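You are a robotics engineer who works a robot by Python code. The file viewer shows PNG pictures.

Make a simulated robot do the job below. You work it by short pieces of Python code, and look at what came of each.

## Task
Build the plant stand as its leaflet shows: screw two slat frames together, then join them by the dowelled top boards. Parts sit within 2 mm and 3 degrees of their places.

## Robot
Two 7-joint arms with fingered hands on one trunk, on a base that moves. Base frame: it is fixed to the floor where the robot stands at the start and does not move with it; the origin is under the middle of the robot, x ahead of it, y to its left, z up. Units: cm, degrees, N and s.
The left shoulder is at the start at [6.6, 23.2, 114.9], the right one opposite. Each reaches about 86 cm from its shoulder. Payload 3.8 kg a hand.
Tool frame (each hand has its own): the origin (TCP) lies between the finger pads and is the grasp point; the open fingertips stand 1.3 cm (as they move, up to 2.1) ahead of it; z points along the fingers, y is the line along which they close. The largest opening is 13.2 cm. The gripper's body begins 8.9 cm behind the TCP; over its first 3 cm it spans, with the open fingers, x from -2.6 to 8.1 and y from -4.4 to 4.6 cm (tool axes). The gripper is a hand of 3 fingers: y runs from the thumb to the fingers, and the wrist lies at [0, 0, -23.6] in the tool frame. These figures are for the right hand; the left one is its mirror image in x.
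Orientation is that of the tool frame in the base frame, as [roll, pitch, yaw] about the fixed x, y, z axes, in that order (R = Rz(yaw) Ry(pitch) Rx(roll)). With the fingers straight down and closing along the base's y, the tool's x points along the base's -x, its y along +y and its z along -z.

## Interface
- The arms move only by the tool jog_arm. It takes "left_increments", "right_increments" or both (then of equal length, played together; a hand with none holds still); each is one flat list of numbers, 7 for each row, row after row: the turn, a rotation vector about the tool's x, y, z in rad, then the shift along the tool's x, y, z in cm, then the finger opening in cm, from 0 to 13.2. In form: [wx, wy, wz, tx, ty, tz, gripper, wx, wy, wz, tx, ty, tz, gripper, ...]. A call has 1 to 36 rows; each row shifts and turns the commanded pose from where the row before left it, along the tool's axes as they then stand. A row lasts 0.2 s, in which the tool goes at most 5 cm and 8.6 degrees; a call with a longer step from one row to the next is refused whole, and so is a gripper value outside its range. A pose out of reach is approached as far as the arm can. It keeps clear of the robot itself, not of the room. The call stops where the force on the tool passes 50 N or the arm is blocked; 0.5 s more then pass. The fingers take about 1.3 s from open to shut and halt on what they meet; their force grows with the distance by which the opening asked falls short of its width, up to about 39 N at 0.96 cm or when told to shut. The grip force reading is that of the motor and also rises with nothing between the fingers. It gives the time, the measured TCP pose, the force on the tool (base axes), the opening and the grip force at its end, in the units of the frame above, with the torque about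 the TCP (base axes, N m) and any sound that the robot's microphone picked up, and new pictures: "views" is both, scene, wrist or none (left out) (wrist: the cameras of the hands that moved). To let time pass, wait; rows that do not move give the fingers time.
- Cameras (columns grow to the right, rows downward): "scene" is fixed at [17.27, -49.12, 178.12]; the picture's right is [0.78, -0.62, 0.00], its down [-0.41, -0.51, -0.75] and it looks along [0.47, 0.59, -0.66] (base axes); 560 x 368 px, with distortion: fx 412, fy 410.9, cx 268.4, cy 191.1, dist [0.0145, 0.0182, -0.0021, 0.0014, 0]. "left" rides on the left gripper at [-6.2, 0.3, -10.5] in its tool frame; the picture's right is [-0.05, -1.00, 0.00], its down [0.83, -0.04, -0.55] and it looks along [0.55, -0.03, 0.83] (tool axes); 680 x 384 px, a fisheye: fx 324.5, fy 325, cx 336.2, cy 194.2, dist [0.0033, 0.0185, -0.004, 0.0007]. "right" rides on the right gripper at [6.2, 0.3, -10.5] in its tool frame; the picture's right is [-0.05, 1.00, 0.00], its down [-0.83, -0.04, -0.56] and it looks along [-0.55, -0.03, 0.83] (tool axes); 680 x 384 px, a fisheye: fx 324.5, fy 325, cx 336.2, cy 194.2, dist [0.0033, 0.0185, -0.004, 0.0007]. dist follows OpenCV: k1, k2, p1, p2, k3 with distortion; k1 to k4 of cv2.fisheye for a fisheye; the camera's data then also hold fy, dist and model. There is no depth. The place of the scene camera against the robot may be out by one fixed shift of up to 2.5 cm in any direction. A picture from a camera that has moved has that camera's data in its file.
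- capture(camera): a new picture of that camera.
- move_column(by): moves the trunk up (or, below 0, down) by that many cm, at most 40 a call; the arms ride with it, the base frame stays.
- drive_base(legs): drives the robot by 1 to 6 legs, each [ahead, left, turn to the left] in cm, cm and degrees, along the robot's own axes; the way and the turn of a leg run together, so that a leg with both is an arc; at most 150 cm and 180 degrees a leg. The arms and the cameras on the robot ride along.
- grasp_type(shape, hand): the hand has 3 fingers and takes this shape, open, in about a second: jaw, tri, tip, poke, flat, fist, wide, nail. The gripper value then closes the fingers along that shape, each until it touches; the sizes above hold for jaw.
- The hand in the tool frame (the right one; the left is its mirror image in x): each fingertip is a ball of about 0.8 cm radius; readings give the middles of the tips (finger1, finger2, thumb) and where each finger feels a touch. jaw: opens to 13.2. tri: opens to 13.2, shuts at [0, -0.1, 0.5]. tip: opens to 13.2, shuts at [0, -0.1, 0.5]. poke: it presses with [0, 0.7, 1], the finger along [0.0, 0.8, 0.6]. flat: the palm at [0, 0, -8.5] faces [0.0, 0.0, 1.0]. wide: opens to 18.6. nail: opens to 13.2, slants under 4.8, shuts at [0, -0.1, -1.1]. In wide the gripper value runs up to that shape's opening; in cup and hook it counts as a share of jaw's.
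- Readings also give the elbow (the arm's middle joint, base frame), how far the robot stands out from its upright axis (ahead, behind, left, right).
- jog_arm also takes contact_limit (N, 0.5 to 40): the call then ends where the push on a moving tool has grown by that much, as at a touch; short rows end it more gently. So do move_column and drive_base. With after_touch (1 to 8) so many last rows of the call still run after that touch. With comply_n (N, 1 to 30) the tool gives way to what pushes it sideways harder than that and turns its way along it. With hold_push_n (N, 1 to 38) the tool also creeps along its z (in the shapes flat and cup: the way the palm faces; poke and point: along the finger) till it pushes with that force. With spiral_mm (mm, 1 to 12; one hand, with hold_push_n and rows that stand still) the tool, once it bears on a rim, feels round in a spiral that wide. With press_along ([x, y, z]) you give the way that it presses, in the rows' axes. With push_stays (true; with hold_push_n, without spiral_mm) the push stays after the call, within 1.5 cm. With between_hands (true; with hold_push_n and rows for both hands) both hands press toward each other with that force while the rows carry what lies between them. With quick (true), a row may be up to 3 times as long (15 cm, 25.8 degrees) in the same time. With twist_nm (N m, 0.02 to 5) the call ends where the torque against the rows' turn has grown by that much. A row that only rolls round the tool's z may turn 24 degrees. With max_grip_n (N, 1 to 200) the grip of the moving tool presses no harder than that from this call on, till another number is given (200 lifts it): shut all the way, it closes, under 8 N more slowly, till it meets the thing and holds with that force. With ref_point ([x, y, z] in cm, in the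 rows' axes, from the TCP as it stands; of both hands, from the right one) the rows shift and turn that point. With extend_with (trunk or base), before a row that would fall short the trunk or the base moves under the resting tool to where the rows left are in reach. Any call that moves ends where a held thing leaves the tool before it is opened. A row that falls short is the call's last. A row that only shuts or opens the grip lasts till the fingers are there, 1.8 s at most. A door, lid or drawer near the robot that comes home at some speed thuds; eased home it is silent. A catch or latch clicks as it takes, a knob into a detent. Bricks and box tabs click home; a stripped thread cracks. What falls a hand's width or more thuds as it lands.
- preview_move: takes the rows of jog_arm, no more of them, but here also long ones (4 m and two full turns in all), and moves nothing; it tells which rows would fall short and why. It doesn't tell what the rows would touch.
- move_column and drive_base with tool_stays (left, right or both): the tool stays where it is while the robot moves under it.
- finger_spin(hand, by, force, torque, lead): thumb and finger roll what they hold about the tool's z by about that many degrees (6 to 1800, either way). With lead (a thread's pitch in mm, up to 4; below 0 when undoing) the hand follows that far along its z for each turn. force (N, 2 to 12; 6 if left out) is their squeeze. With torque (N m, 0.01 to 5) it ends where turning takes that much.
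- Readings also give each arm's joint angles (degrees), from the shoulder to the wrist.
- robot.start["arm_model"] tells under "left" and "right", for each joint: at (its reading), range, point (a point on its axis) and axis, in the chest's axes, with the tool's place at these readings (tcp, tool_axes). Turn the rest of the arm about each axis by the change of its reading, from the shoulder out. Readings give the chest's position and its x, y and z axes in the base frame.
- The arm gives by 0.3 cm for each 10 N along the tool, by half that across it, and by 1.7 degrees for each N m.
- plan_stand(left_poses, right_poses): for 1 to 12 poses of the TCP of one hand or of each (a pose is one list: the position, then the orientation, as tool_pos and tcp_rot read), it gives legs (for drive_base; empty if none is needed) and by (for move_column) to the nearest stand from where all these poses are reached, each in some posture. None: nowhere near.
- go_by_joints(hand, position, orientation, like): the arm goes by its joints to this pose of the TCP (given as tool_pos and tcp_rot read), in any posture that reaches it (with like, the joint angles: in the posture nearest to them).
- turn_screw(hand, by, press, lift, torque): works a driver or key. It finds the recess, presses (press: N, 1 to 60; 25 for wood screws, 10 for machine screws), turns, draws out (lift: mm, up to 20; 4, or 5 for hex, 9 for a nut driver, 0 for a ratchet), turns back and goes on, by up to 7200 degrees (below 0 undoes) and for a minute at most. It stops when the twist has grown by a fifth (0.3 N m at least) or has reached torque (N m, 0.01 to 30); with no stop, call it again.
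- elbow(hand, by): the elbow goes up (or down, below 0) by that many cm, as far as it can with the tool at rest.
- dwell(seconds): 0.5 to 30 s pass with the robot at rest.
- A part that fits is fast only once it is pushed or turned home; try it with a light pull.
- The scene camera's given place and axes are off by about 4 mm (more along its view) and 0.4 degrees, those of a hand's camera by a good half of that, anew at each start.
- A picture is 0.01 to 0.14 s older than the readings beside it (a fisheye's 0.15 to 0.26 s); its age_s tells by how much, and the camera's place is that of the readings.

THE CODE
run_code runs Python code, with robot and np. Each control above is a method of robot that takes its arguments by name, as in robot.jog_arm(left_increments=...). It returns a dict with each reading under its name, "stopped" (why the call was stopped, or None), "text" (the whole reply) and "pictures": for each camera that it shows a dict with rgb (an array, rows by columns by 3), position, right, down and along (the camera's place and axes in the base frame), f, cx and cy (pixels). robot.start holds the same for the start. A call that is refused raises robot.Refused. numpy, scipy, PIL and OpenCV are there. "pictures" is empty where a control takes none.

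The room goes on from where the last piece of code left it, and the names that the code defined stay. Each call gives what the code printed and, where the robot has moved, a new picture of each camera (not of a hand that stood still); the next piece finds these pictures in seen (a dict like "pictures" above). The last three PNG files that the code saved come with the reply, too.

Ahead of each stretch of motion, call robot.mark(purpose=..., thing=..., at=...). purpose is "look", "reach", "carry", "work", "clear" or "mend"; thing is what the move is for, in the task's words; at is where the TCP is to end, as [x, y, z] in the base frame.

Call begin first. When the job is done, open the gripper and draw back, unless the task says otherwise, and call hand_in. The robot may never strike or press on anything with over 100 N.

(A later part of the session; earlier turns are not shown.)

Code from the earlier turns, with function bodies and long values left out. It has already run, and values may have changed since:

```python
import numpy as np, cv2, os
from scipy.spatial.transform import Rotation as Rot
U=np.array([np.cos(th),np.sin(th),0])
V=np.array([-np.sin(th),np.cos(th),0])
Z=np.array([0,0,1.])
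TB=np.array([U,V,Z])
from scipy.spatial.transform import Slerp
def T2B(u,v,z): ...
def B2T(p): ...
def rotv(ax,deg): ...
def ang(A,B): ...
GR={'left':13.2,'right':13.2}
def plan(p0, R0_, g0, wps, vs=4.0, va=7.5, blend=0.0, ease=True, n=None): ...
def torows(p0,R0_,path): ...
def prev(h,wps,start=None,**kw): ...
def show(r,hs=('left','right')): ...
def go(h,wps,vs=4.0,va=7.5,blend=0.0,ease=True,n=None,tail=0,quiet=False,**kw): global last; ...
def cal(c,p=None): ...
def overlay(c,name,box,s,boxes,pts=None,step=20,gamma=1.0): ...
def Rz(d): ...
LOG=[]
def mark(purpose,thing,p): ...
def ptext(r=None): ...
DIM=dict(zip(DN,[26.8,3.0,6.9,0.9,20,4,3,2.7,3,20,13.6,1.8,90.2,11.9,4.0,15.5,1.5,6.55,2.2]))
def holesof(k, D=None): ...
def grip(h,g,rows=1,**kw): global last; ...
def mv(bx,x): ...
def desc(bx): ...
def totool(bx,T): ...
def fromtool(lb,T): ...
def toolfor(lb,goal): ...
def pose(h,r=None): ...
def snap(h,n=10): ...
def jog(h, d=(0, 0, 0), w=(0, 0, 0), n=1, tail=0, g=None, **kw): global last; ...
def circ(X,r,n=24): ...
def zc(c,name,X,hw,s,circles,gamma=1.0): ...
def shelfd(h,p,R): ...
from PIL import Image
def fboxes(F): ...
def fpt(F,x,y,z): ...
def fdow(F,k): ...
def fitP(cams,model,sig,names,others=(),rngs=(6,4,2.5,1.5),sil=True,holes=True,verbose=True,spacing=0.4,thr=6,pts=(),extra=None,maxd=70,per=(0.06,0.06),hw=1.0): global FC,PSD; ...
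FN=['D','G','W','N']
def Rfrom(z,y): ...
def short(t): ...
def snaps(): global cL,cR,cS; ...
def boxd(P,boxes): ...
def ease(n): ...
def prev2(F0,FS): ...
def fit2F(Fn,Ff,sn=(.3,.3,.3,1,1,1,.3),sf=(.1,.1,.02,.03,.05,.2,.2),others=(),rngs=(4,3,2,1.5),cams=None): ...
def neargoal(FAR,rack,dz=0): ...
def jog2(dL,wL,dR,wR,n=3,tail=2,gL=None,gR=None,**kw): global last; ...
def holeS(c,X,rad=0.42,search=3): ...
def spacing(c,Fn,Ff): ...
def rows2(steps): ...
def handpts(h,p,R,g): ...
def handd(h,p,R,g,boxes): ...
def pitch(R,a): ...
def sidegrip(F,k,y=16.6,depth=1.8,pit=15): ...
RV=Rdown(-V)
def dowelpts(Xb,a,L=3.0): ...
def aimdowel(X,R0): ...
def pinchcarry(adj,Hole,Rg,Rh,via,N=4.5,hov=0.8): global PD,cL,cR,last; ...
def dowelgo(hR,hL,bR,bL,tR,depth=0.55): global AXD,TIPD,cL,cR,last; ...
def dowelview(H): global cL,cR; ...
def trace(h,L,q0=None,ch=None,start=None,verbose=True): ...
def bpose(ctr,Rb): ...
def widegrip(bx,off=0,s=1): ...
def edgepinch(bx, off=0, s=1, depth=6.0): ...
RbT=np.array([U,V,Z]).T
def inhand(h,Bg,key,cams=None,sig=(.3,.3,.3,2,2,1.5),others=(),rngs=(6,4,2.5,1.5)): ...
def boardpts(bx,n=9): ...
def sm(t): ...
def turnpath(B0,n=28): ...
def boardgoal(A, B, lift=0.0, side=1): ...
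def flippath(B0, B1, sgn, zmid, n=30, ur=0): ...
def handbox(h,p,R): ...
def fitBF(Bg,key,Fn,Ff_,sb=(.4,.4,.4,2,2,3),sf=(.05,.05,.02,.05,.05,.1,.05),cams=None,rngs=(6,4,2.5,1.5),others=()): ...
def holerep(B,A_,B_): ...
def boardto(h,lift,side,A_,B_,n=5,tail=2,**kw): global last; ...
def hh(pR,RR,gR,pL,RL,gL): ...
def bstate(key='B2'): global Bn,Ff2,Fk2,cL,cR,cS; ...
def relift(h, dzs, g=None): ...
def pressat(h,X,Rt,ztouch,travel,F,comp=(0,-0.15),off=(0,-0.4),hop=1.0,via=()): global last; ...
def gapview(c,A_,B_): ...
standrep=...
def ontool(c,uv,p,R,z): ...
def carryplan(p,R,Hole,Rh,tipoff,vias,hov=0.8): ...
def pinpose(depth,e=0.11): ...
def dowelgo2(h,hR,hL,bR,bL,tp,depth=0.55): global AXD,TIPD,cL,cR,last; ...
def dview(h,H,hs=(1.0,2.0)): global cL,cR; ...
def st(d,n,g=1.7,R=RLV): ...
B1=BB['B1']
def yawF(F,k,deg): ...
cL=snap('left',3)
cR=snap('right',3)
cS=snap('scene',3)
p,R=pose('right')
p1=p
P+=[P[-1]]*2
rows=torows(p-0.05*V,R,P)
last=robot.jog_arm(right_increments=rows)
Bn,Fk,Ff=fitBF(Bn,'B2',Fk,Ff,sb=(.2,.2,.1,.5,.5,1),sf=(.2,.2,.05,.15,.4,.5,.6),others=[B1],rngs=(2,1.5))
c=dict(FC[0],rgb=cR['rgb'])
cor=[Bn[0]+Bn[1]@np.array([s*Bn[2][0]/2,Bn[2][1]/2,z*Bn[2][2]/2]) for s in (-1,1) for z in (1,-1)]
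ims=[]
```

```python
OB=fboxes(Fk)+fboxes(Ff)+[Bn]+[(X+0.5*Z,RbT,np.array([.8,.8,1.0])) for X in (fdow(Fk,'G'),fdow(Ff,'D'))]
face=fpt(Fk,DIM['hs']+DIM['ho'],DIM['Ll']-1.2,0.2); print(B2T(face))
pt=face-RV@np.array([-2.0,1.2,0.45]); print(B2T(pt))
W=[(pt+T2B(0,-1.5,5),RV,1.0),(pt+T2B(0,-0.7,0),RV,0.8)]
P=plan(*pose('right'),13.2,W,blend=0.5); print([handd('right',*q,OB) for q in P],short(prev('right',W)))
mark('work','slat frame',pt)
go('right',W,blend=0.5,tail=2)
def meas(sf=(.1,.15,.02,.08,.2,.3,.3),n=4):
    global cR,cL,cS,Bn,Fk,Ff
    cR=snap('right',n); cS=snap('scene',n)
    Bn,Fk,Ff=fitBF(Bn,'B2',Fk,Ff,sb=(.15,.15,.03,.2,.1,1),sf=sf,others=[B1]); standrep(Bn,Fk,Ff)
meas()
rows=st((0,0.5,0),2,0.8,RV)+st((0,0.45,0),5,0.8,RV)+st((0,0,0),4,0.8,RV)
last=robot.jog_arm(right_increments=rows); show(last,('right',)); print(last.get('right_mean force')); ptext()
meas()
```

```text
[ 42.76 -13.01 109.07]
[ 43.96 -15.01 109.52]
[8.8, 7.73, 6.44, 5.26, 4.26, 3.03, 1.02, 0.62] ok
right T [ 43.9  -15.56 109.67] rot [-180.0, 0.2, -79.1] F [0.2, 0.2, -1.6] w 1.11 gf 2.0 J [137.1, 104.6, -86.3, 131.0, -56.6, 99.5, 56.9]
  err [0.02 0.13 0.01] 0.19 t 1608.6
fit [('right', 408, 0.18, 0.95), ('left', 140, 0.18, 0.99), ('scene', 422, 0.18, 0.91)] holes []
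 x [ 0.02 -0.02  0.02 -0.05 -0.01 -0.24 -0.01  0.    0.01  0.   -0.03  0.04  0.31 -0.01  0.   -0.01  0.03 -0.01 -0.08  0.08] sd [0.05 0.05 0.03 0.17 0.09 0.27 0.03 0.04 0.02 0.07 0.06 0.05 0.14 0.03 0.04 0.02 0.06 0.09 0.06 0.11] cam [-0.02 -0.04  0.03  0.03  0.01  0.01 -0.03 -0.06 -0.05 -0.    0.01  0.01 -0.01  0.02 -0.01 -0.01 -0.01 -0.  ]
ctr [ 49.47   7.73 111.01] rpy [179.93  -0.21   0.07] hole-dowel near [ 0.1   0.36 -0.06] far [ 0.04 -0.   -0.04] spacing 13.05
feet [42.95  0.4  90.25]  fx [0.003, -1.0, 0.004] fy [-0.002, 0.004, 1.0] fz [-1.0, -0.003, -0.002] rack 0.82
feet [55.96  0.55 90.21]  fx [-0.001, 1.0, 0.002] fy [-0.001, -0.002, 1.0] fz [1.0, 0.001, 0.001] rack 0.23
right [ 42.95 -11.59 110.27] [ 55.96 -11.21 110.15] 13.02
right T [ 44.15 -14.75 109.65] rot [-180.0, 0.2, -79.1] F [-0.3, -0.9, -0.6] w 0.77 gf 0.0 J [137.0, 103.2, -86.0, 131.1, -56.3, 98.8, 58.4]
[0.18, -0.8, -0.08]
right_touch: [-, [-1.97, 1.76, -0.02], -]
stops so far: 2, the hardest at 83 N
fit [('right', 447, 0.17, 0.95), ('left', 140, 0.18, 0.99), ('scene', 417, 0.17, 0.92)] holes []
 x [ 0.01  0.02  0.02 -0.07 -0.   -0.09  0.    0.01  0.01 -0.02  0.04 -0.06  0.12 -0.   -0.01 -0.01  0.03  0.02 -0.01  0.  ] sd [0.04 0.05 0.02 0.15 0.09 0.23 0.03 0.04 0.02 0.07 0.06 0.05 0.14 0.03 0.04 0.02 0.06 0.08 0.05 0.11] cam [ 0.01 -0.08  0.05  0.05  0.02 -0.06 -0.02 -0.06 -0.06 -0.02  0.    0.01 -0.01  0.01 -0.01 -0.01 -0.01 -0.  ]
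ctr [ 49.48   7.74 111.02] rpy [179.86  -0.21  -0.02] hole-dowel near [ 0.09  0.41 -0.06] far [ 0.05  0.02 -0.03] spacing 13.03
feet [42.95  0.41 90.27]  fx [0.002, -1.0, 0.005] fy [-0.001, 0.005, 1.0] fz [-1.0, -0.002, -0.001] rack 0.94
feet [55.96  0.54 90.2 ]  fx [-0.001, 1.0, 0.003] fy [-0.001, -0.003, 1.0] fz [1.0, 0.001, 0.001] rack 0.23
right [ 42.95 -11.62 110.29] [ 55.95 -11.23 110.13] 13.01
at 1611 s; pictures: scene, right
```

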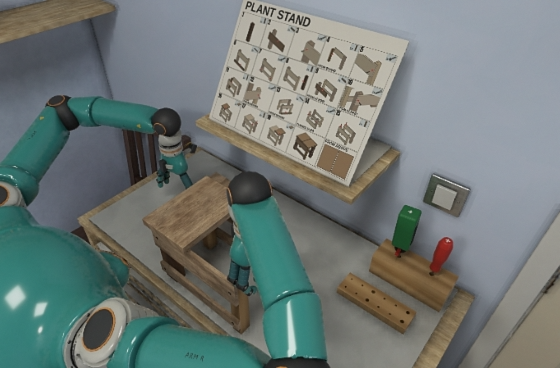

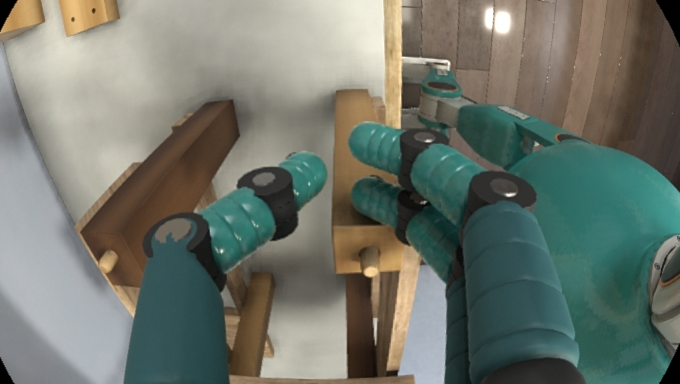

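```python
def standmodel(x,S0):
    s=S0+x
    def fr(u,v,yaw,tilt,rack,side):
        R=Rz(yaw)@rotv(V,tilt)@np.array([side*V,Z,side*U]).T; return (T2B(u,v,s[11]),R,rack)
    Fn=fr(*s[0:5],-1); Fr=fr(*s[5:10],1)
    G=boardgoal(fdow(Fn,'D'),fdow(Fr,'G'),0,1); c=(fdow(Fn,'D')+fdow(Fr,'G'))/2; Q=rotv(G[1][:,0],s[10])
    return Fn,Fr,bpose(c+Q@(G[0]-c),Q@G[1])
def standboxes(x,S0):
    Fn,Fr,B=standmodel(x,S0); return [B]+fboxes(Fn)+fboxes(Fr)
def fitS(S0,cams,sig=(.15,.15,.4,.2,.5)*2+(.4,.03),rngs=(5,3,2,1.5),others=(),extra_boxes=None):
    x=fitP(cams,lambda x:standboxes(x,S0),list(sig),['B2*']+FN*2,others=others,rngs=rngs,per=(0.08,0.08)); S=S0+x
    Fn,Fr,B=standmodel(0,S); print('near u,v,yaw,tilt,rack',S[:5],'far',S[5:10],'roll,z',S[10:])
    a,b=fdow(Fn,'G'),fdow(Fr,'D'); d=B2T(b-a); print(' right',B2T(a),B2T(b),'spacing %.2f line yaw %.2f'%(np.linalg.norm(d[:2]),np.degrees(np.arctan2(d[1],d[0]))),'board',desc(B),'left spacing %.2f'%np.linalg.norm(fdow(Fn,'D')-fdow(Fr,'G')))
    return S
S0=np.array([42.95,0.42,0.15,0,0.3,55.96,0.55,0.1,0,0.0,0,90.19])
Rs=[c for c in LOG if c['kind']=='right']; Ls=[c for c in LOG if c['kind']=='left']
c1,c2,c3=[cal(c) if 'fm' in c else c for c in Rs[-3:]]
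S1=fitS(S0,[c1,c2,cS,cL],others=[B1])
S2=fitS(S0,[c3,cS,cL],others=[B1])
S3=fitS(S0,[cS],others=[B1])
```

```text
fit [('right', 749, 0.22, 0.93), ('right', 408, 0.21, 0.93), ('scene', 422, 0.17, 0.9), ('left', 142, 0.18, 0.99)] holes []
 x [ 0.02 -0.01 -0.   -0.16 -0.25  0.03  0.    0.   -0.06  0.08 -0.37  0.02] sd [0.04 0.04 0.04 0.05 0.08 0.04 0.04 0.05 0.06 0.07 0.09 0.02] cam [-0.03 -0.   -0.01  0.03  0.   -0.04 -0.05 -0.01 -0.    0.08  0.03  0.02 -0.02  0.03 -0.   -0.01 -0.01 -0.   -0.01 -0.09 -0.04  0.01 -0.02  0.01]
near u,v,yaw,tilt,rack [42.97  0.41  0.15 -0.16  0.05] far [55.99  0.55  0.1  -0.06  0.08] roll,z [-0.37 90.21]
 right [ 42.95 -11.4  110.17] [ 55.99 -11.22 110.17] spacing 13.05 line yaw 0.82 board ctr [ 49.48   7.64 111.07] rpy [179.63   0.     0.82] left spacing 13.06
fit [('right', 443, 0.21, 0.92), ('scene', 422, 0.18, 0.9), ('left', 140, 0.18, 0.99)] holes []
 x [ 0.02  0.    0.   -0.07 -0.15  0.02 -0.   -0.05 -0.11  0.06 -0.44  0.02] sd [0.04 0.04 0.05 0.06 0.11 0.04 0.04 0.06 0.08 0.1  0.09 0.03] cam [-0.03 -0.03  0.04  0.09  0.04 -0.07 -0.01  0.02 -0.   -0.01 -0.01 -0.   -0.01 -0.08 -0.06  0.02 -0.03  0.03]
near u,v,yaw,tilt,rack [42.97  0.42  0.15 -0.07  0.15] far [55.98  0.55  0.05 -0.11  0.06] roll,z [-0.44 90.21]
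 right [ 42.98 -11.43 110.18] [ 55.96 -11.23 110.18] spacing 12.98 line yaw 0.88 board ctr [ 49.5    7.62 111.08] rpy [179.56   0.     0.88] left spacing 13.02
fit [('scene', 415, 0.15, 0.91)] holes []
 x [ 0.05 -0.02  0.02  0.12 -0.54  0.02 -0.01 -0.02  0.02  0.11 -0.04  0.01] sd [0.05 0.06 0.08 0.1  0.19 0.09 0.1  0.36 0.17 0.31 0.26 0.03] cam [-0.    0.01  0.   -0.   -0.   -0.  ]
near u,v,yaw,tilt,rack [43.    0.4   0.17  0.12 -0.24] far [55.98  0.54  0.08  0.02  0.11] roll,z [-0.04 90.2 ]
 right [ 43.08 -11.31 110.16] [ 56.   -11.22 110.16] spacing 12.92 line yaw 0.44 board ctr [ 49.52   7.68 111.03] rpy [179.96   0.     0.43] left spacing 12.96
at 1611 s; pictures: none, as the robot has not moved
```

```python
rows=st((0,0.28,0),4,0.8,RV)+st((0,0,0),5,0.8,RV)
last=robot.jog_arm(right_increments=rows); show(last,('right',)); print(last.get('right_mean force')); ptext()
cR=snap('right',6); cS=snap('scene',6)
S2=fitS(S1,[cR,cS,cL],others=[B1])
```

```text
right T [ 44.21 -14.57 109.5 ] rot [-180.0, 0.2, -79.0] F [1.0, -3.7, -0.3] w 0.81 gf 0.0 J [137.0, 102.9, -85.9, 131.2, -56.2, 98.7, 58.7]
[0.63, -3.28, 0.27]
right_touch: [-, [-1.79, 1.79, 0.0], -]
stops so far: 2, the hardest at 83 N
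fit [('right', 447, 0.24, 0.94), ('scene', 416, 0.18, 0.9), ('left', 142, 0.18, 0.99)] holes []
 x [-0.    0.05 -0.05  0.06  0.12  0.    0.01 -0.06 -0.09 -0.01 -0.07  0.01] sd [0.04 0.04 0.05 0.06 0.11 0.04 0.04 0.06 0.08 0.1  0.09 0.03] cam [-0.01 -0.02 -0.    0.1   0.04 -0.08 -0.01  0.02 -0.   -0.01 -0.   -0.   -0.04 -0.09 -0.08  0.03 -0.04  0.04]
near u,v,yaw,tilt,rack [42.97  0.46  0.09 -0.1   0.17] far [55.99  0.57  0.04 -0.14  0.07] roll,z [-0.44 90.22]
 right [ 42.95 -11.4  110.19] [ 55.95 -11.21 110.19] spacing 13.00 line yaw 0.84 board ctr [ 49.49   7.65 111.09] rpy [179.56   0.     0.84] left spacing 13.02
at 1613 s; pictures: scene
```

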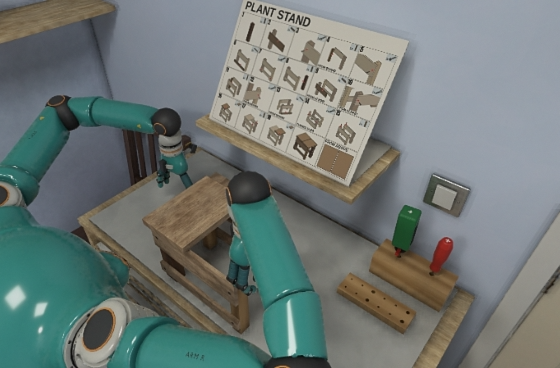

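```python
rows=st((0,0.18,0),3,0.8,RV)+st((0,0,0),5,0.8,RV)
last=robot.jog_arm(right_increments=rows); show(last,('right',)); print(last.get('right_mean force')); ptext()
cR=snap('right',6); cS=snap('scene',6)
S2=fitS(S2,[cR,cS],others=[B1])
```

```text
right T [ 44.13 -14.45 109.6 ] rot [-180.0, 0.1, -79.0] F [0.2, -2.4, 0.2] w 0.78 gf 0.0 J [137.0, 102.5, -85.8, 131.3, -56.1, 98.5, 59.1]
[-0.09, -2.83, 0.11]
right_touch: [-, [-1.74, 1.72, 0.05], -]
stops so far: 2, the hardest at 83 N
fit [('right', 449, 0.21, 0.94), ('scene', 409, 0.16, 0.92)] holes []
 x [ 0.04  0.23 -0.07  0.01  0.07 -0.01  0.03 -0.42 -0.05  0.04  0.05  0.01] sd [0.04 0.05 0.06 0.06 0.12 0.05 0.05 0.07 0.09 0.1  0.1  0.03] cam [-0.03  0.01  0.02  0.03 -0.   -0.01  0.01  0.02 -0.   -0.01  0.01 -0.01]
near u,v,yaw,tilt,rack [43.01  0.69  0.03 -0.09  0.24] far [55.99  0.6  -0.37 -0.19  0.11] roll,z [-0.39 90.24]
 right [ 42.98 -11.19 110.2 ] [ 55.84 -11.16 110.2 ] spacing 12.86 line yaw 0.13 board ctr [ 49.49   7.78 111.1 ] rpy [179.61   0.     0.12] left spacing 13.03
at 1615 s; pictures: scene
```

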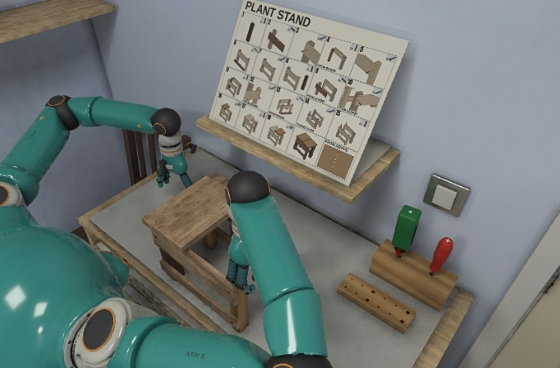

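```python
Fk,Ff,B2=standmodel(0,S2); Bn=B2
A_,B_=fdow(Fk,'G'),fdow(Ff,'D')
DWB=[(X+0.5*Z,RbT,np.array([.8,.8,1.0])) for X in (A_,B_)]
OB=fboxes(Fk)+fboxes(Ff)+[B2]+DWB
x=fitP([cL,cS],lambda x:[mv(B1,x)],[.3,.3,.02,.05,.05,1],['B1'],others=OB); B1=mv(B1,x); print(desc(B1))
pg1,Rg1=widegrip(B1,0.8,1)
Bh=bpose(T2B(51,36,98.8),rotv(U,-55)@RbT); Bgoal=boardgoal(A_,B_,0,-1); print(desc(Bgoal))
print('L'); trace('left',[(pg1,Rg1),(pg1+T2B(-8,3,2),Rg1),widegrip(Bh,0.8,1)])
ph,Rhh=edgepinch(Bh,-2.6,1,5.6); LBr=totool(Bh,(ph,Rhh)); print((TB@Rhh).round(2))
pR,RR=pose('right')
WR=[(pR+T2B(0,-1,1),RR),(T2B(45,-14,117),RR),(T2B(47,3,123),Rot.from_matrix([RR,Rhh]).mean().as_matrix()),(ph-24*Rhh[:,2],Rhh),(ph-13*Rhh[:,2],Rhh),(ph,Rhh)]
Bhov=bpose(Bgoal[0]+3*Z,Bgoal[1])
for sgn in (1,-1):
    print('R',sgn); FP=flippath(Bh,Bhov,sgn,126.5,31)
    trace('right',WR+[toolfor(LBr,b) for b in FP[4::3]]+[toolfor(LBr,Bgoal)])
    print([round(boxd(boardpts(b),OB),1) for b in FP],[handd('right',*toolfor(LBr,b),1.9,OB) for b in FP])
```

```text
fit [('left', 69, 0.24, 0.99), ('scene', 24, 0.12, 0.96)] holes [[0.9, -0.0]]
 x [-0.07 -0.03  0.01 -0.    0.   -0.07] sd [0.05 0.06 0.02 0.05 0.05 0.12] cam [ 0.01 -0.06  0.07  0.   -0.    0.   -0.    0.   -0.    0.   -0.   -0.  ]
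ctr [68.3  26.37 91.09] rpy [ 0.01 -0.01 -0.46]
ctr [ 49.4   -6.53 111.07] rpy [-180.      0.   -179.87]
L
  l [69.1 26.4 91.5] q [108.  49. -82.  81. -82.  84. -36.] err 0.0 elbow [ 50.  49. 118.]
  l [61.1 29.4 93.5] q [110.  63. -84. 105. -80.  82. -25.] err 0.0 elbow [ 46.  55. 121.]
  l [51.8 36.4 99.1] q [ 79. 105. -71. 118. -23.  54. -87.] err 0.0 elbow [ 26.  69. 121.]
[[ 1.    0.    0.  ]
 [ 0.   -0.82  0.57]
 [ 0.   -0.57 -0.82]]
R 1
  r [ 44.1 -15.5 110.5] q [135. 104. -82. 130. -55. 101.  58.] err 0.0 elbow [ 27. -39. 127.]
  r [ 45. -14. 117.] q [139.  96. -77. 120. -50. 109.  60.] err 0.0 elbow [ 29. -37. 129.]
  r [ 47.   3. 123.] q [139.  77. -65. 113. -48.  93.  34.] err 0.0 elbow [ 37. -30. 133.]
  r [ 48.4  21.3 119.8] q [127.  54. -58. 108. -59.  72.   1.] err 0.0 elbow [ 46. -20. 129.]
  r [ 48.4  27.6 110.8] q [123.  44. -66. 111. -72.  61.   8.] err 0.0 elbow [ 49. -16. 126.]
  r [ 48.4  35.1 100.1] q [117.  29. -76. 105. -88.  53.  14.] err 0.0 elbow [ 51.  -8. 121.]
  r [ 48.5  35.6 107.3] q [123.  30. -70. 101. -80.  58.  26.] err 0.0 elbow [ 51.  -8. 124.]
  r [ 48.9  35.5 115.5] q [127.  32. -63.  96. -73.  62.  43.] err 0.0 elbow [ 50.  -9. 127.]
  r [ 49.4  32.2 123.6] q [129.  39. -57.  96. -66.  64.  60.] err 0.0 elbow [ 48. -12. 129.]
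  r [ 50.1  26.2 128.8] q [126.  51. -51. 100. -59.  62.  77.] err 0.0 elbow [ 47. -19. 129.]
  r [ 50.7  18.6 129.5] q [116.  65. -46. 108. -50.  56.  89.] err 0.0 elbow [ 44. -27. 125.]
  r [ 51.4  10.3 127.7] q [ 98.  81. -38. 115. -35.  51.  92.] err 0.0 elbow [ 38. -35. 121.]
  r [ 51.8   2.6 123.6] q [ 72.  95. -28. 117. -11.  50.  82.] err 0.0 elbow [ 30. -39. 119.]
  r [ 52.   -3.6 118.6] q [ 50. 104. -25. 115.  10.  58.  73.] err 0.0 elbow [ 25. -41. 121.]
  r [ 52.   -7.4 114.9] q [ 41. 107. -29. 111.  17.  66.  74.] err 0.0 elbow [ 24. -41. 121.]
  r [ 52.   -8.2 111.1] q [ 39. 104. -32. 110.  16.  67.  72.] err 0.0 elbow [ 25. -41. 119.]
[17.3, 17.2, 16.7, 15.8, 14.7, 13.8, 12.8, 11.7, 10.8, 10.1, 9.7, 9.3, 8.7, 8.0, 7.1, 6.0, 4.9, 4.0, 3.2, 2.4, 2.1, 1.8, 1.6, 1.4, 1.3, 1.3, 1.3, 1.3, 1.4, 1.2, 1.4] [6.64, 7.28, 8.26, 9.54, 10.62, 11.44, 12.01, 12.45, 12.75, 13.16, 13.73, 14.39, 15.03, 15.55, 15.66, 15.19, 14.43, 13.58, 12.49, 11.36, 10.67, 9.42, 7.94, 7.1, 4.75, 2.51, 1.03, 0.52, 0.91, 1.05, 1.18]
R -1
  r [ 44.1 -15.5 110.5] q [135. 104. -82. 130. -55. 101.  58.] err 0.0 elbow [ 27. -39. 127.]
  r [ 45. -14. 117.] q [139.  96. -77. 120. -50. 109.  60.] err 0.0 elbow [ 29. -37. 129.]
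  r [ 47.   3. 123.] q [139.  77. -65. 113. -48.  93.  34.] err 0.0 elbow [ 37. -30. 133.]
  r [ 48.4  21.3 119.8] q [127.  54. -58. 108. -59.  72.   1.] err 0.0 elbow [ 46. -20. 129.]
  r [ 48.4  27.6 110.8] q [123.  44. -66. 111. -72.  61.   8.] err 0.0 elbow [ 49. -16. 126.]
  r [ 48.4  35.1 100.1] q [117.  29. -76. 105. -88.  53.  14.] err 0.0 elbow [ 51.  -8. 121.]
  r [ 48.5  34.5 106.5] q [121.  31. -69. 103. -81.  58.  -4.] err 0.0 elbow [ 51.  -9. 123.]
  r [ 48.9  33.2 113.6] q [122.  35. -62. 102. -76.  63. -26.] err 0.0 elbow [ 50. -11. 125.]
  r [ 49.4  29.1 120.5] q [120.  42. -52. 104. -71.  66. -50.] err 0.0 elbow [ 50. -15. 125.]
  r [ 50.1  23.2 124.7] q [113.  51. -42. 108. -66.  66. -75.] err 0.0 elbow [ 48. -21. 123.]
  r [ 50.8  16.2 125. ] q [  98.   61.  -29.  115.  -61.   63. -104.] err 0.0 elbow [ 46. -28. 118.]
  r [ 51.4   8.9 123.5] q [  76.   62.   -8.  118.  -57.   66. -134.] err 0.0 elbow [ 42. -32. 110.]
  r [ 51.8   2.  120.4] q [  59.   45.   17.  118.  -62.   83. -158.] err 0.0 elbow [ 41. -29.  98.]
  r [ 52.   -3.7 117.1] q [  63.   19.   43.  118.  -70.  114. -171.] err 1.7 elbow [ 43. -16.  93.]
  r [ 52.   -7.4 114.7] q [  62.   19.   51.  124.  -65.  114. -171.] err 9.0 elbow [ 43. -17.  92.]
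  r [ 52.   -8.2 111.1] q [  58.   18.   53.  127.  -63.  114. -171.] err 12.1 elbow [ 41. -17.  90.]
[17.3, 17.1, 16.6, 15.8, 14.7, 13.8, 12.8, 11.8, 10.8, 10.1, 9.7, 9.3, 8.7, 8.0, 7.1, 6.0, 4.9, 4.0, 3.2, 2.4, 2.1, 1.8, 1.6, 1.4, 1.3, 1.3, 1.3, 1.3, 1.3, 1.2, 1.4] [6.58, 7.08, 7.8, 8.74, 9.33, 9.77, 10.48, 10.5, 10.47, 10.64, 11.07, 11.69, 12.35, 12.85, 12.47, 11.74, 11.32, 11.19, 10.66, 9.25, 7.5, 6.06, 5.44, 4.9, 4.4, 3.32, 2.37, 1.73, 1.39, 1.29, 1.18]
at 1615 s; pictures: none, as the robot has not moved
```

```python
mark('reach','top board',pg1)
last=robot.grasp_type(shape='wide',hand='left'); GR['left']=18.6
Rg1t=rotv(B1[1][:,0],0.7)@Rg1   # thumb a little lower
pg1[2]=91.55; print((Rg1t@np.array([0,-7,0]))[2])
pL,RL=pose('left'); pR,RR=pose('right')
WL=[(pg1+T2B(-6,0.1,2.2),Rg1t,16.0),(pg1+T2B(-1,0,0.6),Rg1t,15.4),(pg1,Rg1t,14.7)]
WRr=[(pR+T2B(0,-1,1),RR,0.8),(T2B(45,-14,117),RR,2),(T2B(47,0,123),Rot.from_matrix([RR,Rhh]).mean().as_matrix(),4),(T2B(48.4,13,125),Rhh,4.6)]
PRx=plan(pR,RR,0.8,WRr,blend=0.7); PLx=plan(pL,RL,18.6,WL,blend=0.5,n=len(PRx)); PRx+=[PRx[-1]]*2; PLx+=[PLx[-1]]*2
print([round(shelfd('left',*q[:2]),1) for q in PLx],[handd('left',*q,OB) for q in PLx][:6],[handd('right',*q,OB) for q in PRx])
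rows=dict(left_increments=torows(pL,RL,PLx),right_increments=torows(pR,RR,PRx)); t=short(robot.preview_move(**rows)['text']); print(t)
```

```text
-0.08634145048458244
[4.8, 4.4, 3.9, 3.4, 2.9, 2.5, 2.1, 1.6, 1.5, 1.4, 1.2, 1.2, 1.3, 1.5, 1.7, 1.9, 2.1, 2.1, 2.1] [0.82, 1.09, 1.6, 2.23, 2.91, 3.46] [0.35, 2.01, 4.24, 5.46, 6.16, 7.1, 8.4, 8.97, 9.0, 9.12, 8.98, 9.13, 9.33, 9.54, 9.76, 9.95, 10.06, 10.06, 10.06]
ok
at 1616 s; pictures: scene, left
```

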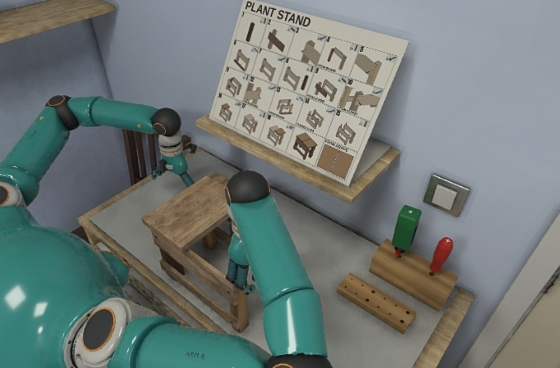

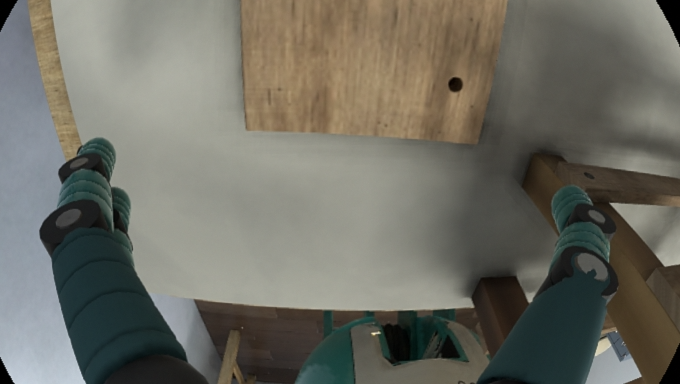

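```python
WL=[(pg1+T2B(-7,0.4,1.2),Rg1t,16.4),(pg1+T2B(-1,0.2,0.35),Rg1t,15.5),(pg1,Rg1t,14.7)]
PLx=plan(pL,RL,18.6,WL,blend=0.4,n=len(PRx)-2); PLx+=[PLx[-1]]*2
print([round(shelfd('left',*q[:2]),1) for q in PLx])
rows=dict(left_increments=torows(pL,RL,PLx),right_increments=torows(pR,RR,PRx))
last=robot.jog_arm(**rows); GR['left']=14.7; GR['right']=4.6; show(last); ptext(); print(last['left_fingertips'])
cL=snap('left',4); cS=snap('scene',4); cR=snap('right',4)
Bn,LB=inhand('left',B1,'B1',sig=(.3,.3,.02,.05,.05,1),others=OB)
```

```text
[4.8, 4.5, 4.1, 3.7, 3.4, 3.1, 2.9, 2.7, 2.5, 2.1, 1.8, 1.7, 1.8, 1.9, 1.9, 2.0, 2.1, 2.1, 2.1]
left T [69.15 26.44 91.56] rot [179.5, -0.1, -169.6] F [-0.1, 0.6, -0.1] w 14.3 gf 0.0 J [103.2, 47.7, -75.0, 80.5, -87.1, 88.6, -35.7]
right T [ 48.22  13.19 125.05] rot [-145.0, -0.2, 11.2] F [-0.7, -0.3, 0.2] w 4.44 gf 0.1 J [136.1, 69.0, -66.5, 106.5, -43.0, 75.4, -12.2]
stops so far: 2, the hardest at 83 N
[[-1.14, 8.2, 0.07], [1.22, 8.21, 0.11], [0.0, -8.28, -0.04]]
fit [('left', 109, 0.17, 0.99), ('scene', 7, 0.05, 1.0)] holes [[2.4, -0.3], [0.5, 0.3]]
 x [ 0.04 -0.    0.    0.   -0.01 -0.01] sd [0.06 0.06 0.02 0.05 0.04 0.08] cam [ 0.   -0.02  0.03 -0.01  0.    0.   -0.    0.   -0.   -0.   -0.   -0.  ]
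ctr [68.35 26.36 91.09] rpy [ 0.01 -0.02 -0.47] in tool [ 0.86 -0.03  0.5 ] [[-1.0, 0.004, 0.002], [0.004, 1.0, 0.008], [-0.002, 0.008, -1.0]]
at 1620 s; pictures: scene, right, left
```

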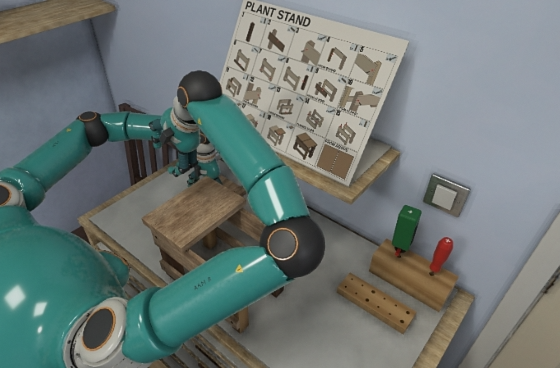

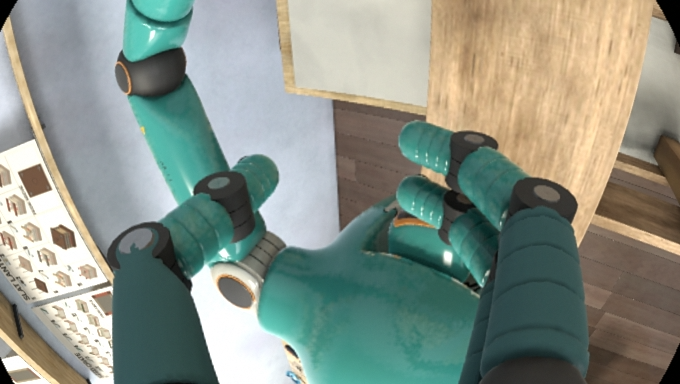

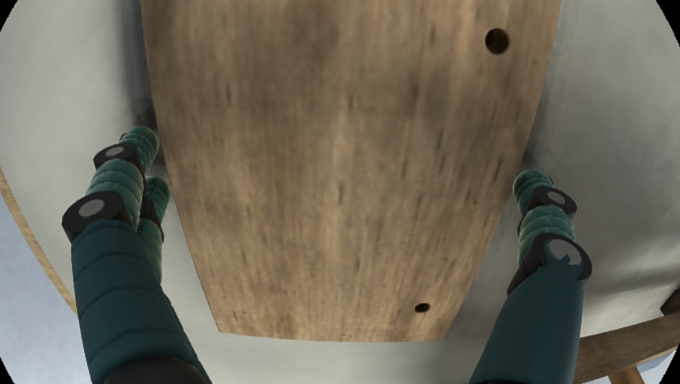

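```python
grip('left',12.0,max_grip_n=16)
p,R=pose('left')
W=[(p+0.8*Z,R,12.0),(p+T2B(-3,2,1.2),R,12.0),(p+T2B(-8,4.5,2.0),R,12.0)]
P=plan(p,R,12.0,W,vs=1.8,blend=0.25); P=[(p+0.25*Z,R,12.0)]+P+[P[-1]]*2; print([round(shelfd('left',*q[:2]),1) for q in P])
mark('carry','top board',widegrip(Bh,0.8,1)[0])
last=robot.jog_arm(left_increments=torows(p,R,P)); show(last,('left',)); ptext(); print(last['left_fingertips'])
cL=snap('left',3); cS=snap('scene',3)
Bn,LB=inhand('left',fromtool(LB,pose('left')),'B1',others=OB)
```

```text
left grip 13.19 16.4 F [0.6, 1.0, 2.6] tips [[-1.2, 7.53, 0.32], [1.21, 7.44, 0.4], [0.02, -7.49, 0.41]] 
left_touch: [[-1.21, 6.86, -0.03], [1.11, 6.83, -0.04], [0.04, -6.82, -0.11]]
stops so far: 2, the hardest at 83 N
[1.9, 1.6, 1.9, 2.7, 3.2, 3.9, 4.9, 5.8, 6.4, 6.4, 6.4]
left T [61.21 30.99 93.41] rot [179.6, -0.1, -169.5] F [0.8, -0.6, -3.5] w 13.26 gf 15.5 J [100.8, 62.8, -72.2, 104.9, -84.9, 89.1, -26.1]
left_touch: [[-1.27, 6.86, 0.09], [1.05, 6.91, 0.11], [0.02, -6.89, -0.03]]
stops so far: 2, the hardest at 83 N
[[-1.17, 7.56, 0.43], [1.21, 7.44, 0.4], [0.02, -7.49, 0.41]]
fit [('left', 106, 0.13, 0.99), ('scene', 33, 0.1, 1.0)] holes [[2.9, -0.2], [0.4, 0.2]]
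 x [ 0.06  0.04 -0.15  0.35 -0.25  0.04] sd [0.05 0.05 0.05 0.15 0.08 0.08] cam [ 0.01 -0.01 -0.03  0.    0.    0.   -0.01  0.   -0.   -0.   -0.01 -0.  ]
ctr [60.34 30.94 92.85] rpy [ 0.31 -0.31 -0.36] in tool [0.8  0.01 0.65] [[-1.0, 0.005, 0.006], [0.005, 1.0, 0.002], [-0.006, 0.002, -1.0]]
at 1623 s; pictures: scene, left
```

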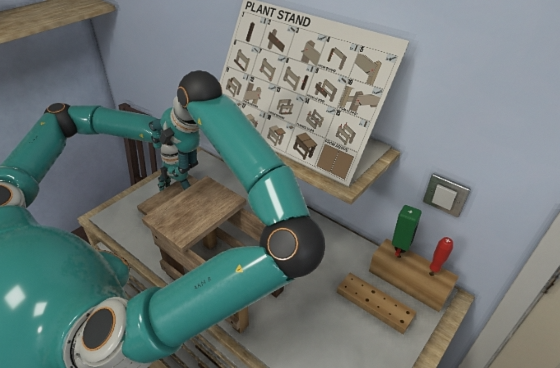

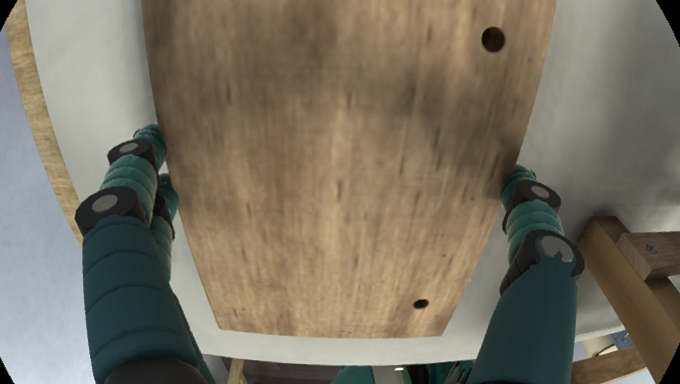

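```python
n=13; TP=[]
sl=Slerp([0,1],Rot.from_matrix([Bn[1],Bh[1]]))
for t in np.linspace(0,1,n+1)[1:]:
    Rb=sl(0.35*t+0.65*sm(t)).as_matrix(); c=Bn[0]+(Bh[0]-Bn[0])*sm(t); c[2]=0; c[2]=(92.0+0.7*t)-boardpts(bpose(c,Rb))[:,2].min(); TP.append(bpose(c,Rb))
Bh=TP[-1]; PLx=[(*toolfor(LB,b),12.0) for b in TP]
ph,Rhh=edgepinch(Bh,-2.6,1,5.6); pR,RR=pose('right')
PRx=[(pR,RR,4.6)]*4+plan(pR,RR,4.6,[(T2B(48.4,21,121),Rhh,4.6),(ph-13*Rhh[:,2],Rhh,4.6)],blend=0.8,n=10); PLx+=[PLx[-1]]*3; PRx+=[PRx[-1]]*2
print([handd('right',*q,OB) for q in PRx],[hh(*a,*b) for a,b in zip(PRx,PLx)],[round(boxd(boardpts(b),OB),1) for b in TP])
rows=dict(left_increments=torows(*pose('left'),PLx),right_increments=torows(pR,RR,PRx)); t=short(robot.preview_move(**rows)['text']); print(t)
if t=='ok':
    last=robot.jog_arm(**rows); show(last); ptext(); print(last['left_fingertips'])
    cR=snap('right',2); cL=snap('left',2); cS=snap('scene',2)
    Bn,LB2=inhand('left',fromtool(LB,pose('left')),'B1',cams=[cR,cL,cS],others=OB)
```

```text
[10.09, 10.09, 10.09, 10.09, 9.59, 8.7, 7.67, 6.97, 6.39, 5.2, 3.9, 3.51, 4.09, 4.51, 4.51, 4.51] [17.61, 18.39, 19.58, 21.16, 22.02, 20.91, 18.45, 16.15, 14.0, 11.5, 9.19, 7.05, 5.48, 4.59, 4.59, 4.59] [10.3, 10.5, 10.8, 11.3, 12.0, 12.7, 13.5, 14.3, 15.2, 16.0, 16.6, 17.1, 17.4]
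ok
left T [51.86 36.61 99.21] rot [-125.5, 0.2, -169.2] F [0.1, -0.7, -2.4] w 13.29 gf 15.6 J [67.6, 104.5, -57.4, 117.3, -24.4, 54.7, -84.7]
right T [ 48.39  27.63 110.8 ] rot [-144.9, 0.2, 10.9] F [-0.3, 0.4, -0.4] w 4.44 gf 0.1 J [134.4, 47.2, -80.4, 111.2, -62.2, 50.4, 2.7]
left_touch: [[-1.18, 7.02, 0.07], [1.16, 7.01, 0.15], [-0.01, -6.68, 0.02]]
stops so far: 2, the hardest at 83 N
[[-1.17, 7.56, 0.43], [1.18, 7.67, 0.41], [-0.03, -7.38, 0.37]]
fit [('right', 62, 0.36, 0.95), ('left', 57, 0.19, 0.95), ('scene', 78, 0.09, 0.95)] holes [[2.4, -0.0], [0.3, 0.1]]
 x [ 0.01 -0.18 -0.14 -0.06 -0.53  0.49] sd [0.04 0.04 0.05 0.21 0.08 0.08] cam [-0.06 -0.03  0.04  0.01 -0.02 -0.01  0.05 -0.07  0.05  0.03  0.01 -0.   -0.01 -0.   -0.    0.   -0.01  0.  ]
ctr [51.11 35.85 98.7 ] rpy [-54.62  -0.72   0.61] in tool [0.79 0.02 0.88] [[-1.0, 0.003, 0.018], [0.003, 1.0, 0.003], [-0.018, 0.003, -1.0]]
at 1627 s; pictures: scene, right, left
```

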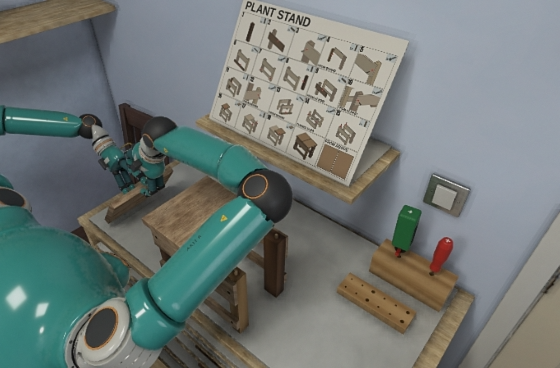

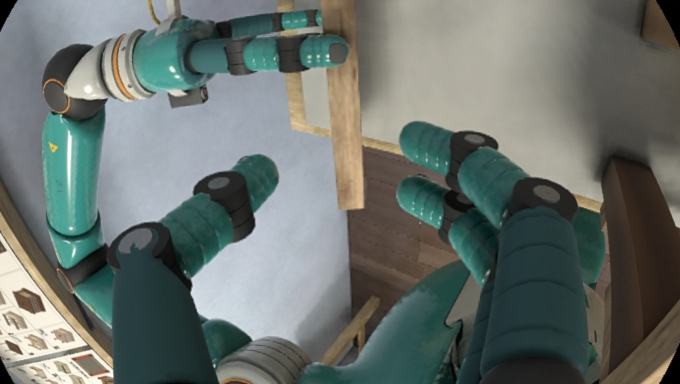

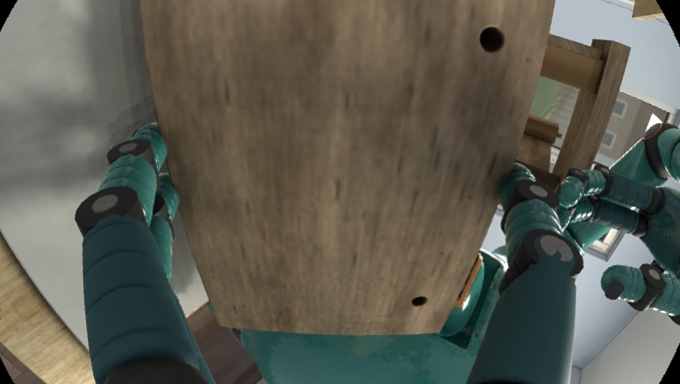

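```python
ph,Rhh=edgepinch(Bn,-2.6,1,5.8)
pR,RR=pose('right')
PRx=plan(pR,RR,4.6,[(ph-7*Rhh[:,2],Rhh,4.2),(ph,Rhh,3.4)],vs=3.2)+[(ph,Rhh,2.4),(ph,Rhh,0.0)]
rows=torows(pR,RR,PRx); t=short(robot.preview_move(right_increments=rows)['text']); print(t)
if t=='ok':
    mark('reach','top board',ph)
    last=robot.jog_arm(right_increments=rows,max_grip_n=200); GR['right']=0.0; show(last); ptext(); print(last['left_fingertips'],last['right_fingertips'])
```

```text
ok
left T [52.01 36.42 99.18] rot [-125.4, 0.2, -169.4] F [-0.1, -0.2, -1.0] w 13.18 gf 15.9 J [67.1, 103.4, -58.0, 116.7, -24.7, 54.6, -84.8]
right T [48.61 34.85 99.85] rot [-144.9, -0.8, 12.0] F [-1.1, 0.2, -0.5] w 1.97 gf 38.7 J [129.1, 30.8, -90.6, 105.3, -78.1, 37.9, 10.4]
left_touch: [[-1.21, 6.93, 0.15], [1.16, 7.04, 0.2], [0.04, -6.68, 0.13]]
right_touch: [[1.15, 0.97, 0.37], [-1.13, 0.96, 0.4], [0.01, -0.71, 0.22]]
stops so far: 2, the hardest at 83 N
[[-1.17, 7.56, 0.43], [1.3, 7.59, 0.54], [-0.03, -7.38, 0.37]] [[1.2, 1.52, 0.44], [-1.22, 1.48, 0.4], [-0.05, -1.45, 0.29]]
at 1630 s; pictures: scene, right
```

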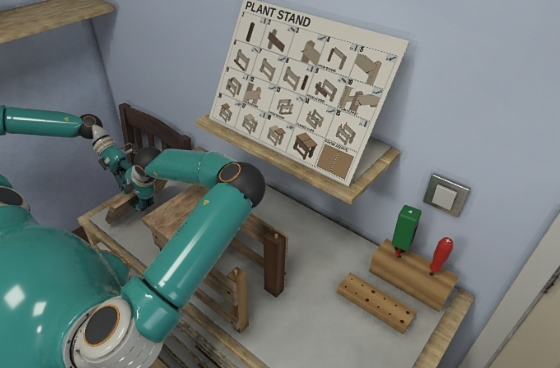

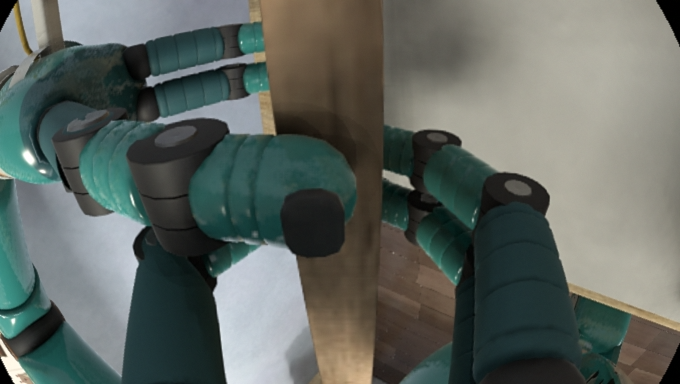

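```python
pL,RL=pose('left')
pb=pL-9*RL[:,2]+T2B(1,1,0)
mark('clear','top board',pb)
PLx=[(pL,RL,13.8),(pL,RL,14.7),(pL-0.6*RL[:,2],RL,14.9)]+plan(pL-0.6*RL[:,2],RL,14.9,[(pL-4*RL[:,2],RL,14.9),(pb,RL,13)],vs=3.5,blend=0.4); PLx+=[PLx[-1]]*2
rows=torows(pL,RL,PLx); t=short(robot.preview_move(left_increments=rows)['text']); print(t)
if t=='ok':
    last=robot.jog_arm(left_increments=rows,max_grip_n=200); GR['left']=13; show(last); ptext()
    cR=snap('right',4); cL=snap('left',4); cS=snap('scene',4)
    Bn,LB=inhand('right',Bn,'B1',cams=[cR,cL,cS],others=OB)
    c=dict(FC[1],rgb=cL['rgb']); ims=[]
    for hl in holesof('B1'):
        X=Bn[0]+Bn[1]@hl; t_=np.linspace(0,2*np.pi,25)[:,None]; zc(c,'a.png',X,16,15,[(X+0.42*(np.cos(t_)*Bn[1][:,0]+np.sin(t_)*Bn[1][:,1]),(255,0,0))],gamma=0.7); ims.append(np.array(Image.open('a.png')))
    try: Image.fromarray(np.hstack(ims)).save('a.png')
    except Exception as e: print(e)
```

```text
ok
left T [ 53.08  44.9  104.32] rot [-125.3, 0.2, -169.4] F [0.1, -1.0, -0.8] w 12.99 gf 0.1 J [67.0, 109.2, -55.5, 103.0, -18.0, 72.2, -91.2]
right T [48.6  34.86 99.84] rot [-144.8, -0.7, 11.9] F [0.0, 0.1, 0.7] w 1.94 gf 39.2 J [129.0, 30.8, -90.6, 105.3, -78.0, 37.9, 10.3]
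right_touch: [[1.2, 1.08, 0.42], [-1.05, 0.91, 0.35], [0.0, -0.76, 0.16]]
stops so far: 2, the hardest at 83 N
fit [('right', 7, 0.09, 1.0), ('left', 78, 0.32, 0.86), ('scene', 51, 0.15, 0.98)] holes [[0.2, -0.1]]
 x [ 0.05  0.08 -0.14  0.08  1.81  0.72] sd [0.05 0.05 0.05 0.33 0.11 0.17] cam [ 0.13 -0.02  0.03  0.    0.01  0.    0.03  0.01 -0.06  0.02  0.01  0.01 -0.02 -0.01 -0.01  0.01 -0.01  0.  ]
ctr [51.16 35.93 98.56] rpy [-54.51   1.08   1.33] in tool [ 2.55 -0.11  1.62] [[0.999, -0.031, 0.011], [0.011, -0.005, -1.0], [0.031, 1.0, -0.005]]
at 1633 s; pictures: scene, left, a.png
```

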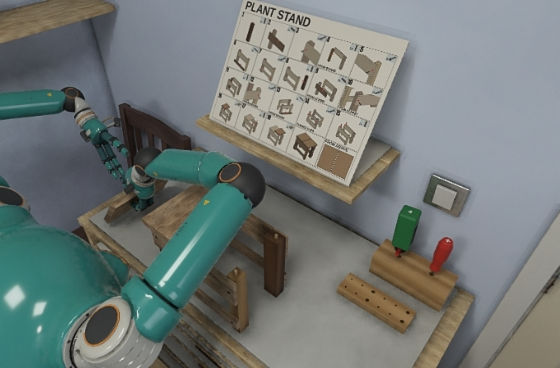

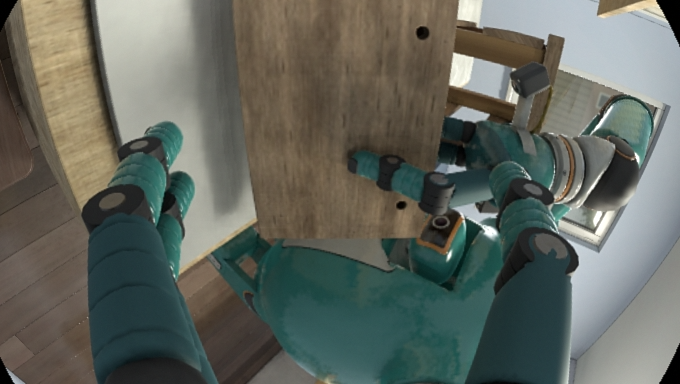

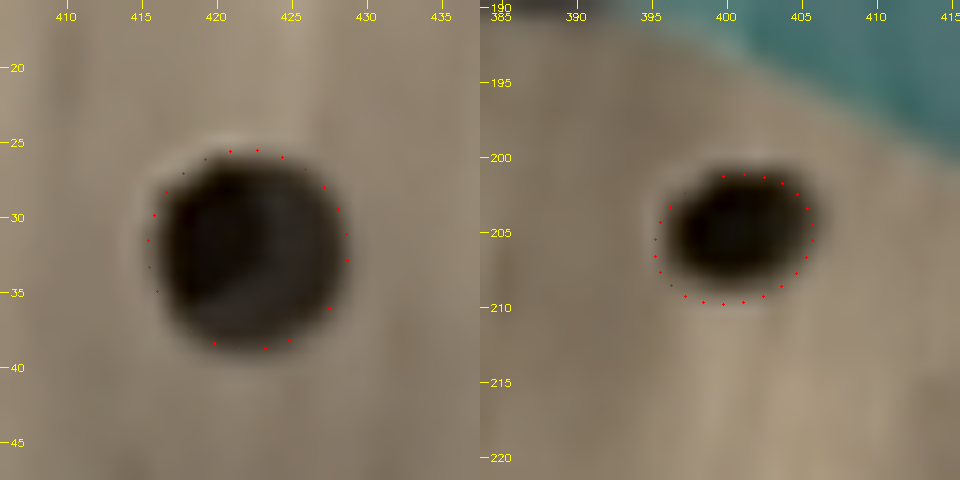

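```python
def flippath2(B0,B1_,sgn,zmid,n=33):
    out=[]; Rest=B1_[1]@(B0[1]@rotv([0,1,0],sgn*180)).T; rv=Rot.from_matrix(Rest).as_rotvec()
    for t in np.linspace(0,1,n+1)[1:]:
        r=np.interp(t,[0,.05,.11,.18,.78,.85,.92,1],[0,.005,.04,.12,.92,.98,1,1])
        Rb=Rot.from_rotvec(rv*sm((t-0.1)/0.85)).as_matrix()@B0[1]@rotv([0,1,0],sgn*180*r)
        c=B0[0]+(B1_[0]-B0[0])*sm((t-0.18)/0.74)
        c[2]=B0[0][2]+(zmid-B0[0][2])*sm(t/0.48)+(B1_[0][2]-zmid)*sm((t-0.58)/0.42)
        out.append(bpose(c,Rb))
    return out
Bhov=bpose(Bgoal[0]+3.6*Z,Bgoal[1]); FP=flippath2(Bn,Bhov,1,126.5)
PRx=[(*toolfor(LB,b),0.0) for b in FP]
print([round(boxd(boardpts(b),OB),1) for b in FP]); print([handd('right',p,R,1.9,OB) for p,R,g in PRx])
print(max(ang(PRx[i][1],PRx[i+1][1]) for i in range(len(PRx)-1)),max(np.linalg.norm(PRx[i][0]-PRx[i+1][0]) for i in range(len(PRx)-1)),max(B2T(boardpts(b))[:,0].max() for b in FP),min(shelfd('right',p,R) for p,R,g in PRx))
pL,RL=pose('left'); RLU=Rfrom(-Z,V); RLt=rotv(U,-15)@RLU; print((TB@RLt).round(2))
PLx=plan(pL,RL,13,[(T2B(53,49.5,108),Rot.from_matrix([RL,RL,RLt]).mean().as_matrix(),4),(T2B(53,45,120),Rot.from_matrix([RL,RLt,RLt]).mean().as_matrix(),1.2)],blend=1.0,n=15)
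PLx+=plan(PLx[-1][0],PLx[-1][1],1.2,[(T2B(53,22,123),RLt,1.2),(T2B(52.5,0,121.5),RLt,1.2)],blend=1.0,n=19)
PLx+=[PLx[-1]]*2; PRx+=[PRx[-1]]*3; FPx=FP+[FP[-1]]*3
print([handd('left',*q,[b,handbox('right',*r[:2])]+OB) for q,b,r in zip(PLx,FPx,PRx)],min(shelfd('left',p,R) for p,R,g in PLx))
rows=dict(left_increments=torows(pL,RL,PLx),right_increments=torows(*pose('right'),PRx))
t=short(robot.preview_move(**rows)['text']); print(t,len(PRx),len(PLx))
```

```text
[17.1, 17.3, 16.9, 16.0, 14.9, 13.9, 12.7, 11.3, 10.1, 9.2, 8.7, 8.3, 7.8, 7.2, 6.5, 5.4, 4.4, 3.8, 3.5, 3.9, 4.3, 4.5, 4.7, 4.9, 5.0, 5.0, 4.6, 4.4, 3.7, 3.1, 2.6, 2.1, 1.9]
[6.21, 6.81, 7.85, 9.14, 10.38, 11.2, 11.64, 11.97, 12.16, 12.55, 13.18, 13.99, 14.86, 15.63, 15.97, 15.53, 14.82, 14.18, 13.64, 13.39, 13.15, 11.67, 10.58, 9.45, 6.89, 4.74, 3.22, 2.33, 1.4, 1.0, 0.97, 0.98, 0.98]
7.813336354753591 2.960654354837875 61.35785502199078 9.152419343542064
[[-1.   -0.   -0.  ]
 [-0.    0.97 -0.26]
 [ 0.   -0.26 -0.97]]
[4.27, 4.29, 4.22, 4.12, 4.85, 6.46, 6.13, 5.72, 5.96, 6.44, 6.03, 5.83, 5.99, 6.74, 8.39, 9.82, 10.5, 10.75, 11.01, 11.21, 11.29, 11.3, 11.28, 11.28, 11.14, 10.23, 9.41, 8.85, 8.66, 7.47, 6.08, 5.26, 4.8, 4.4, 4.4, 4.4] 10.245147608262556
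ok 36 36
at 1633 s; pictures: scene
```

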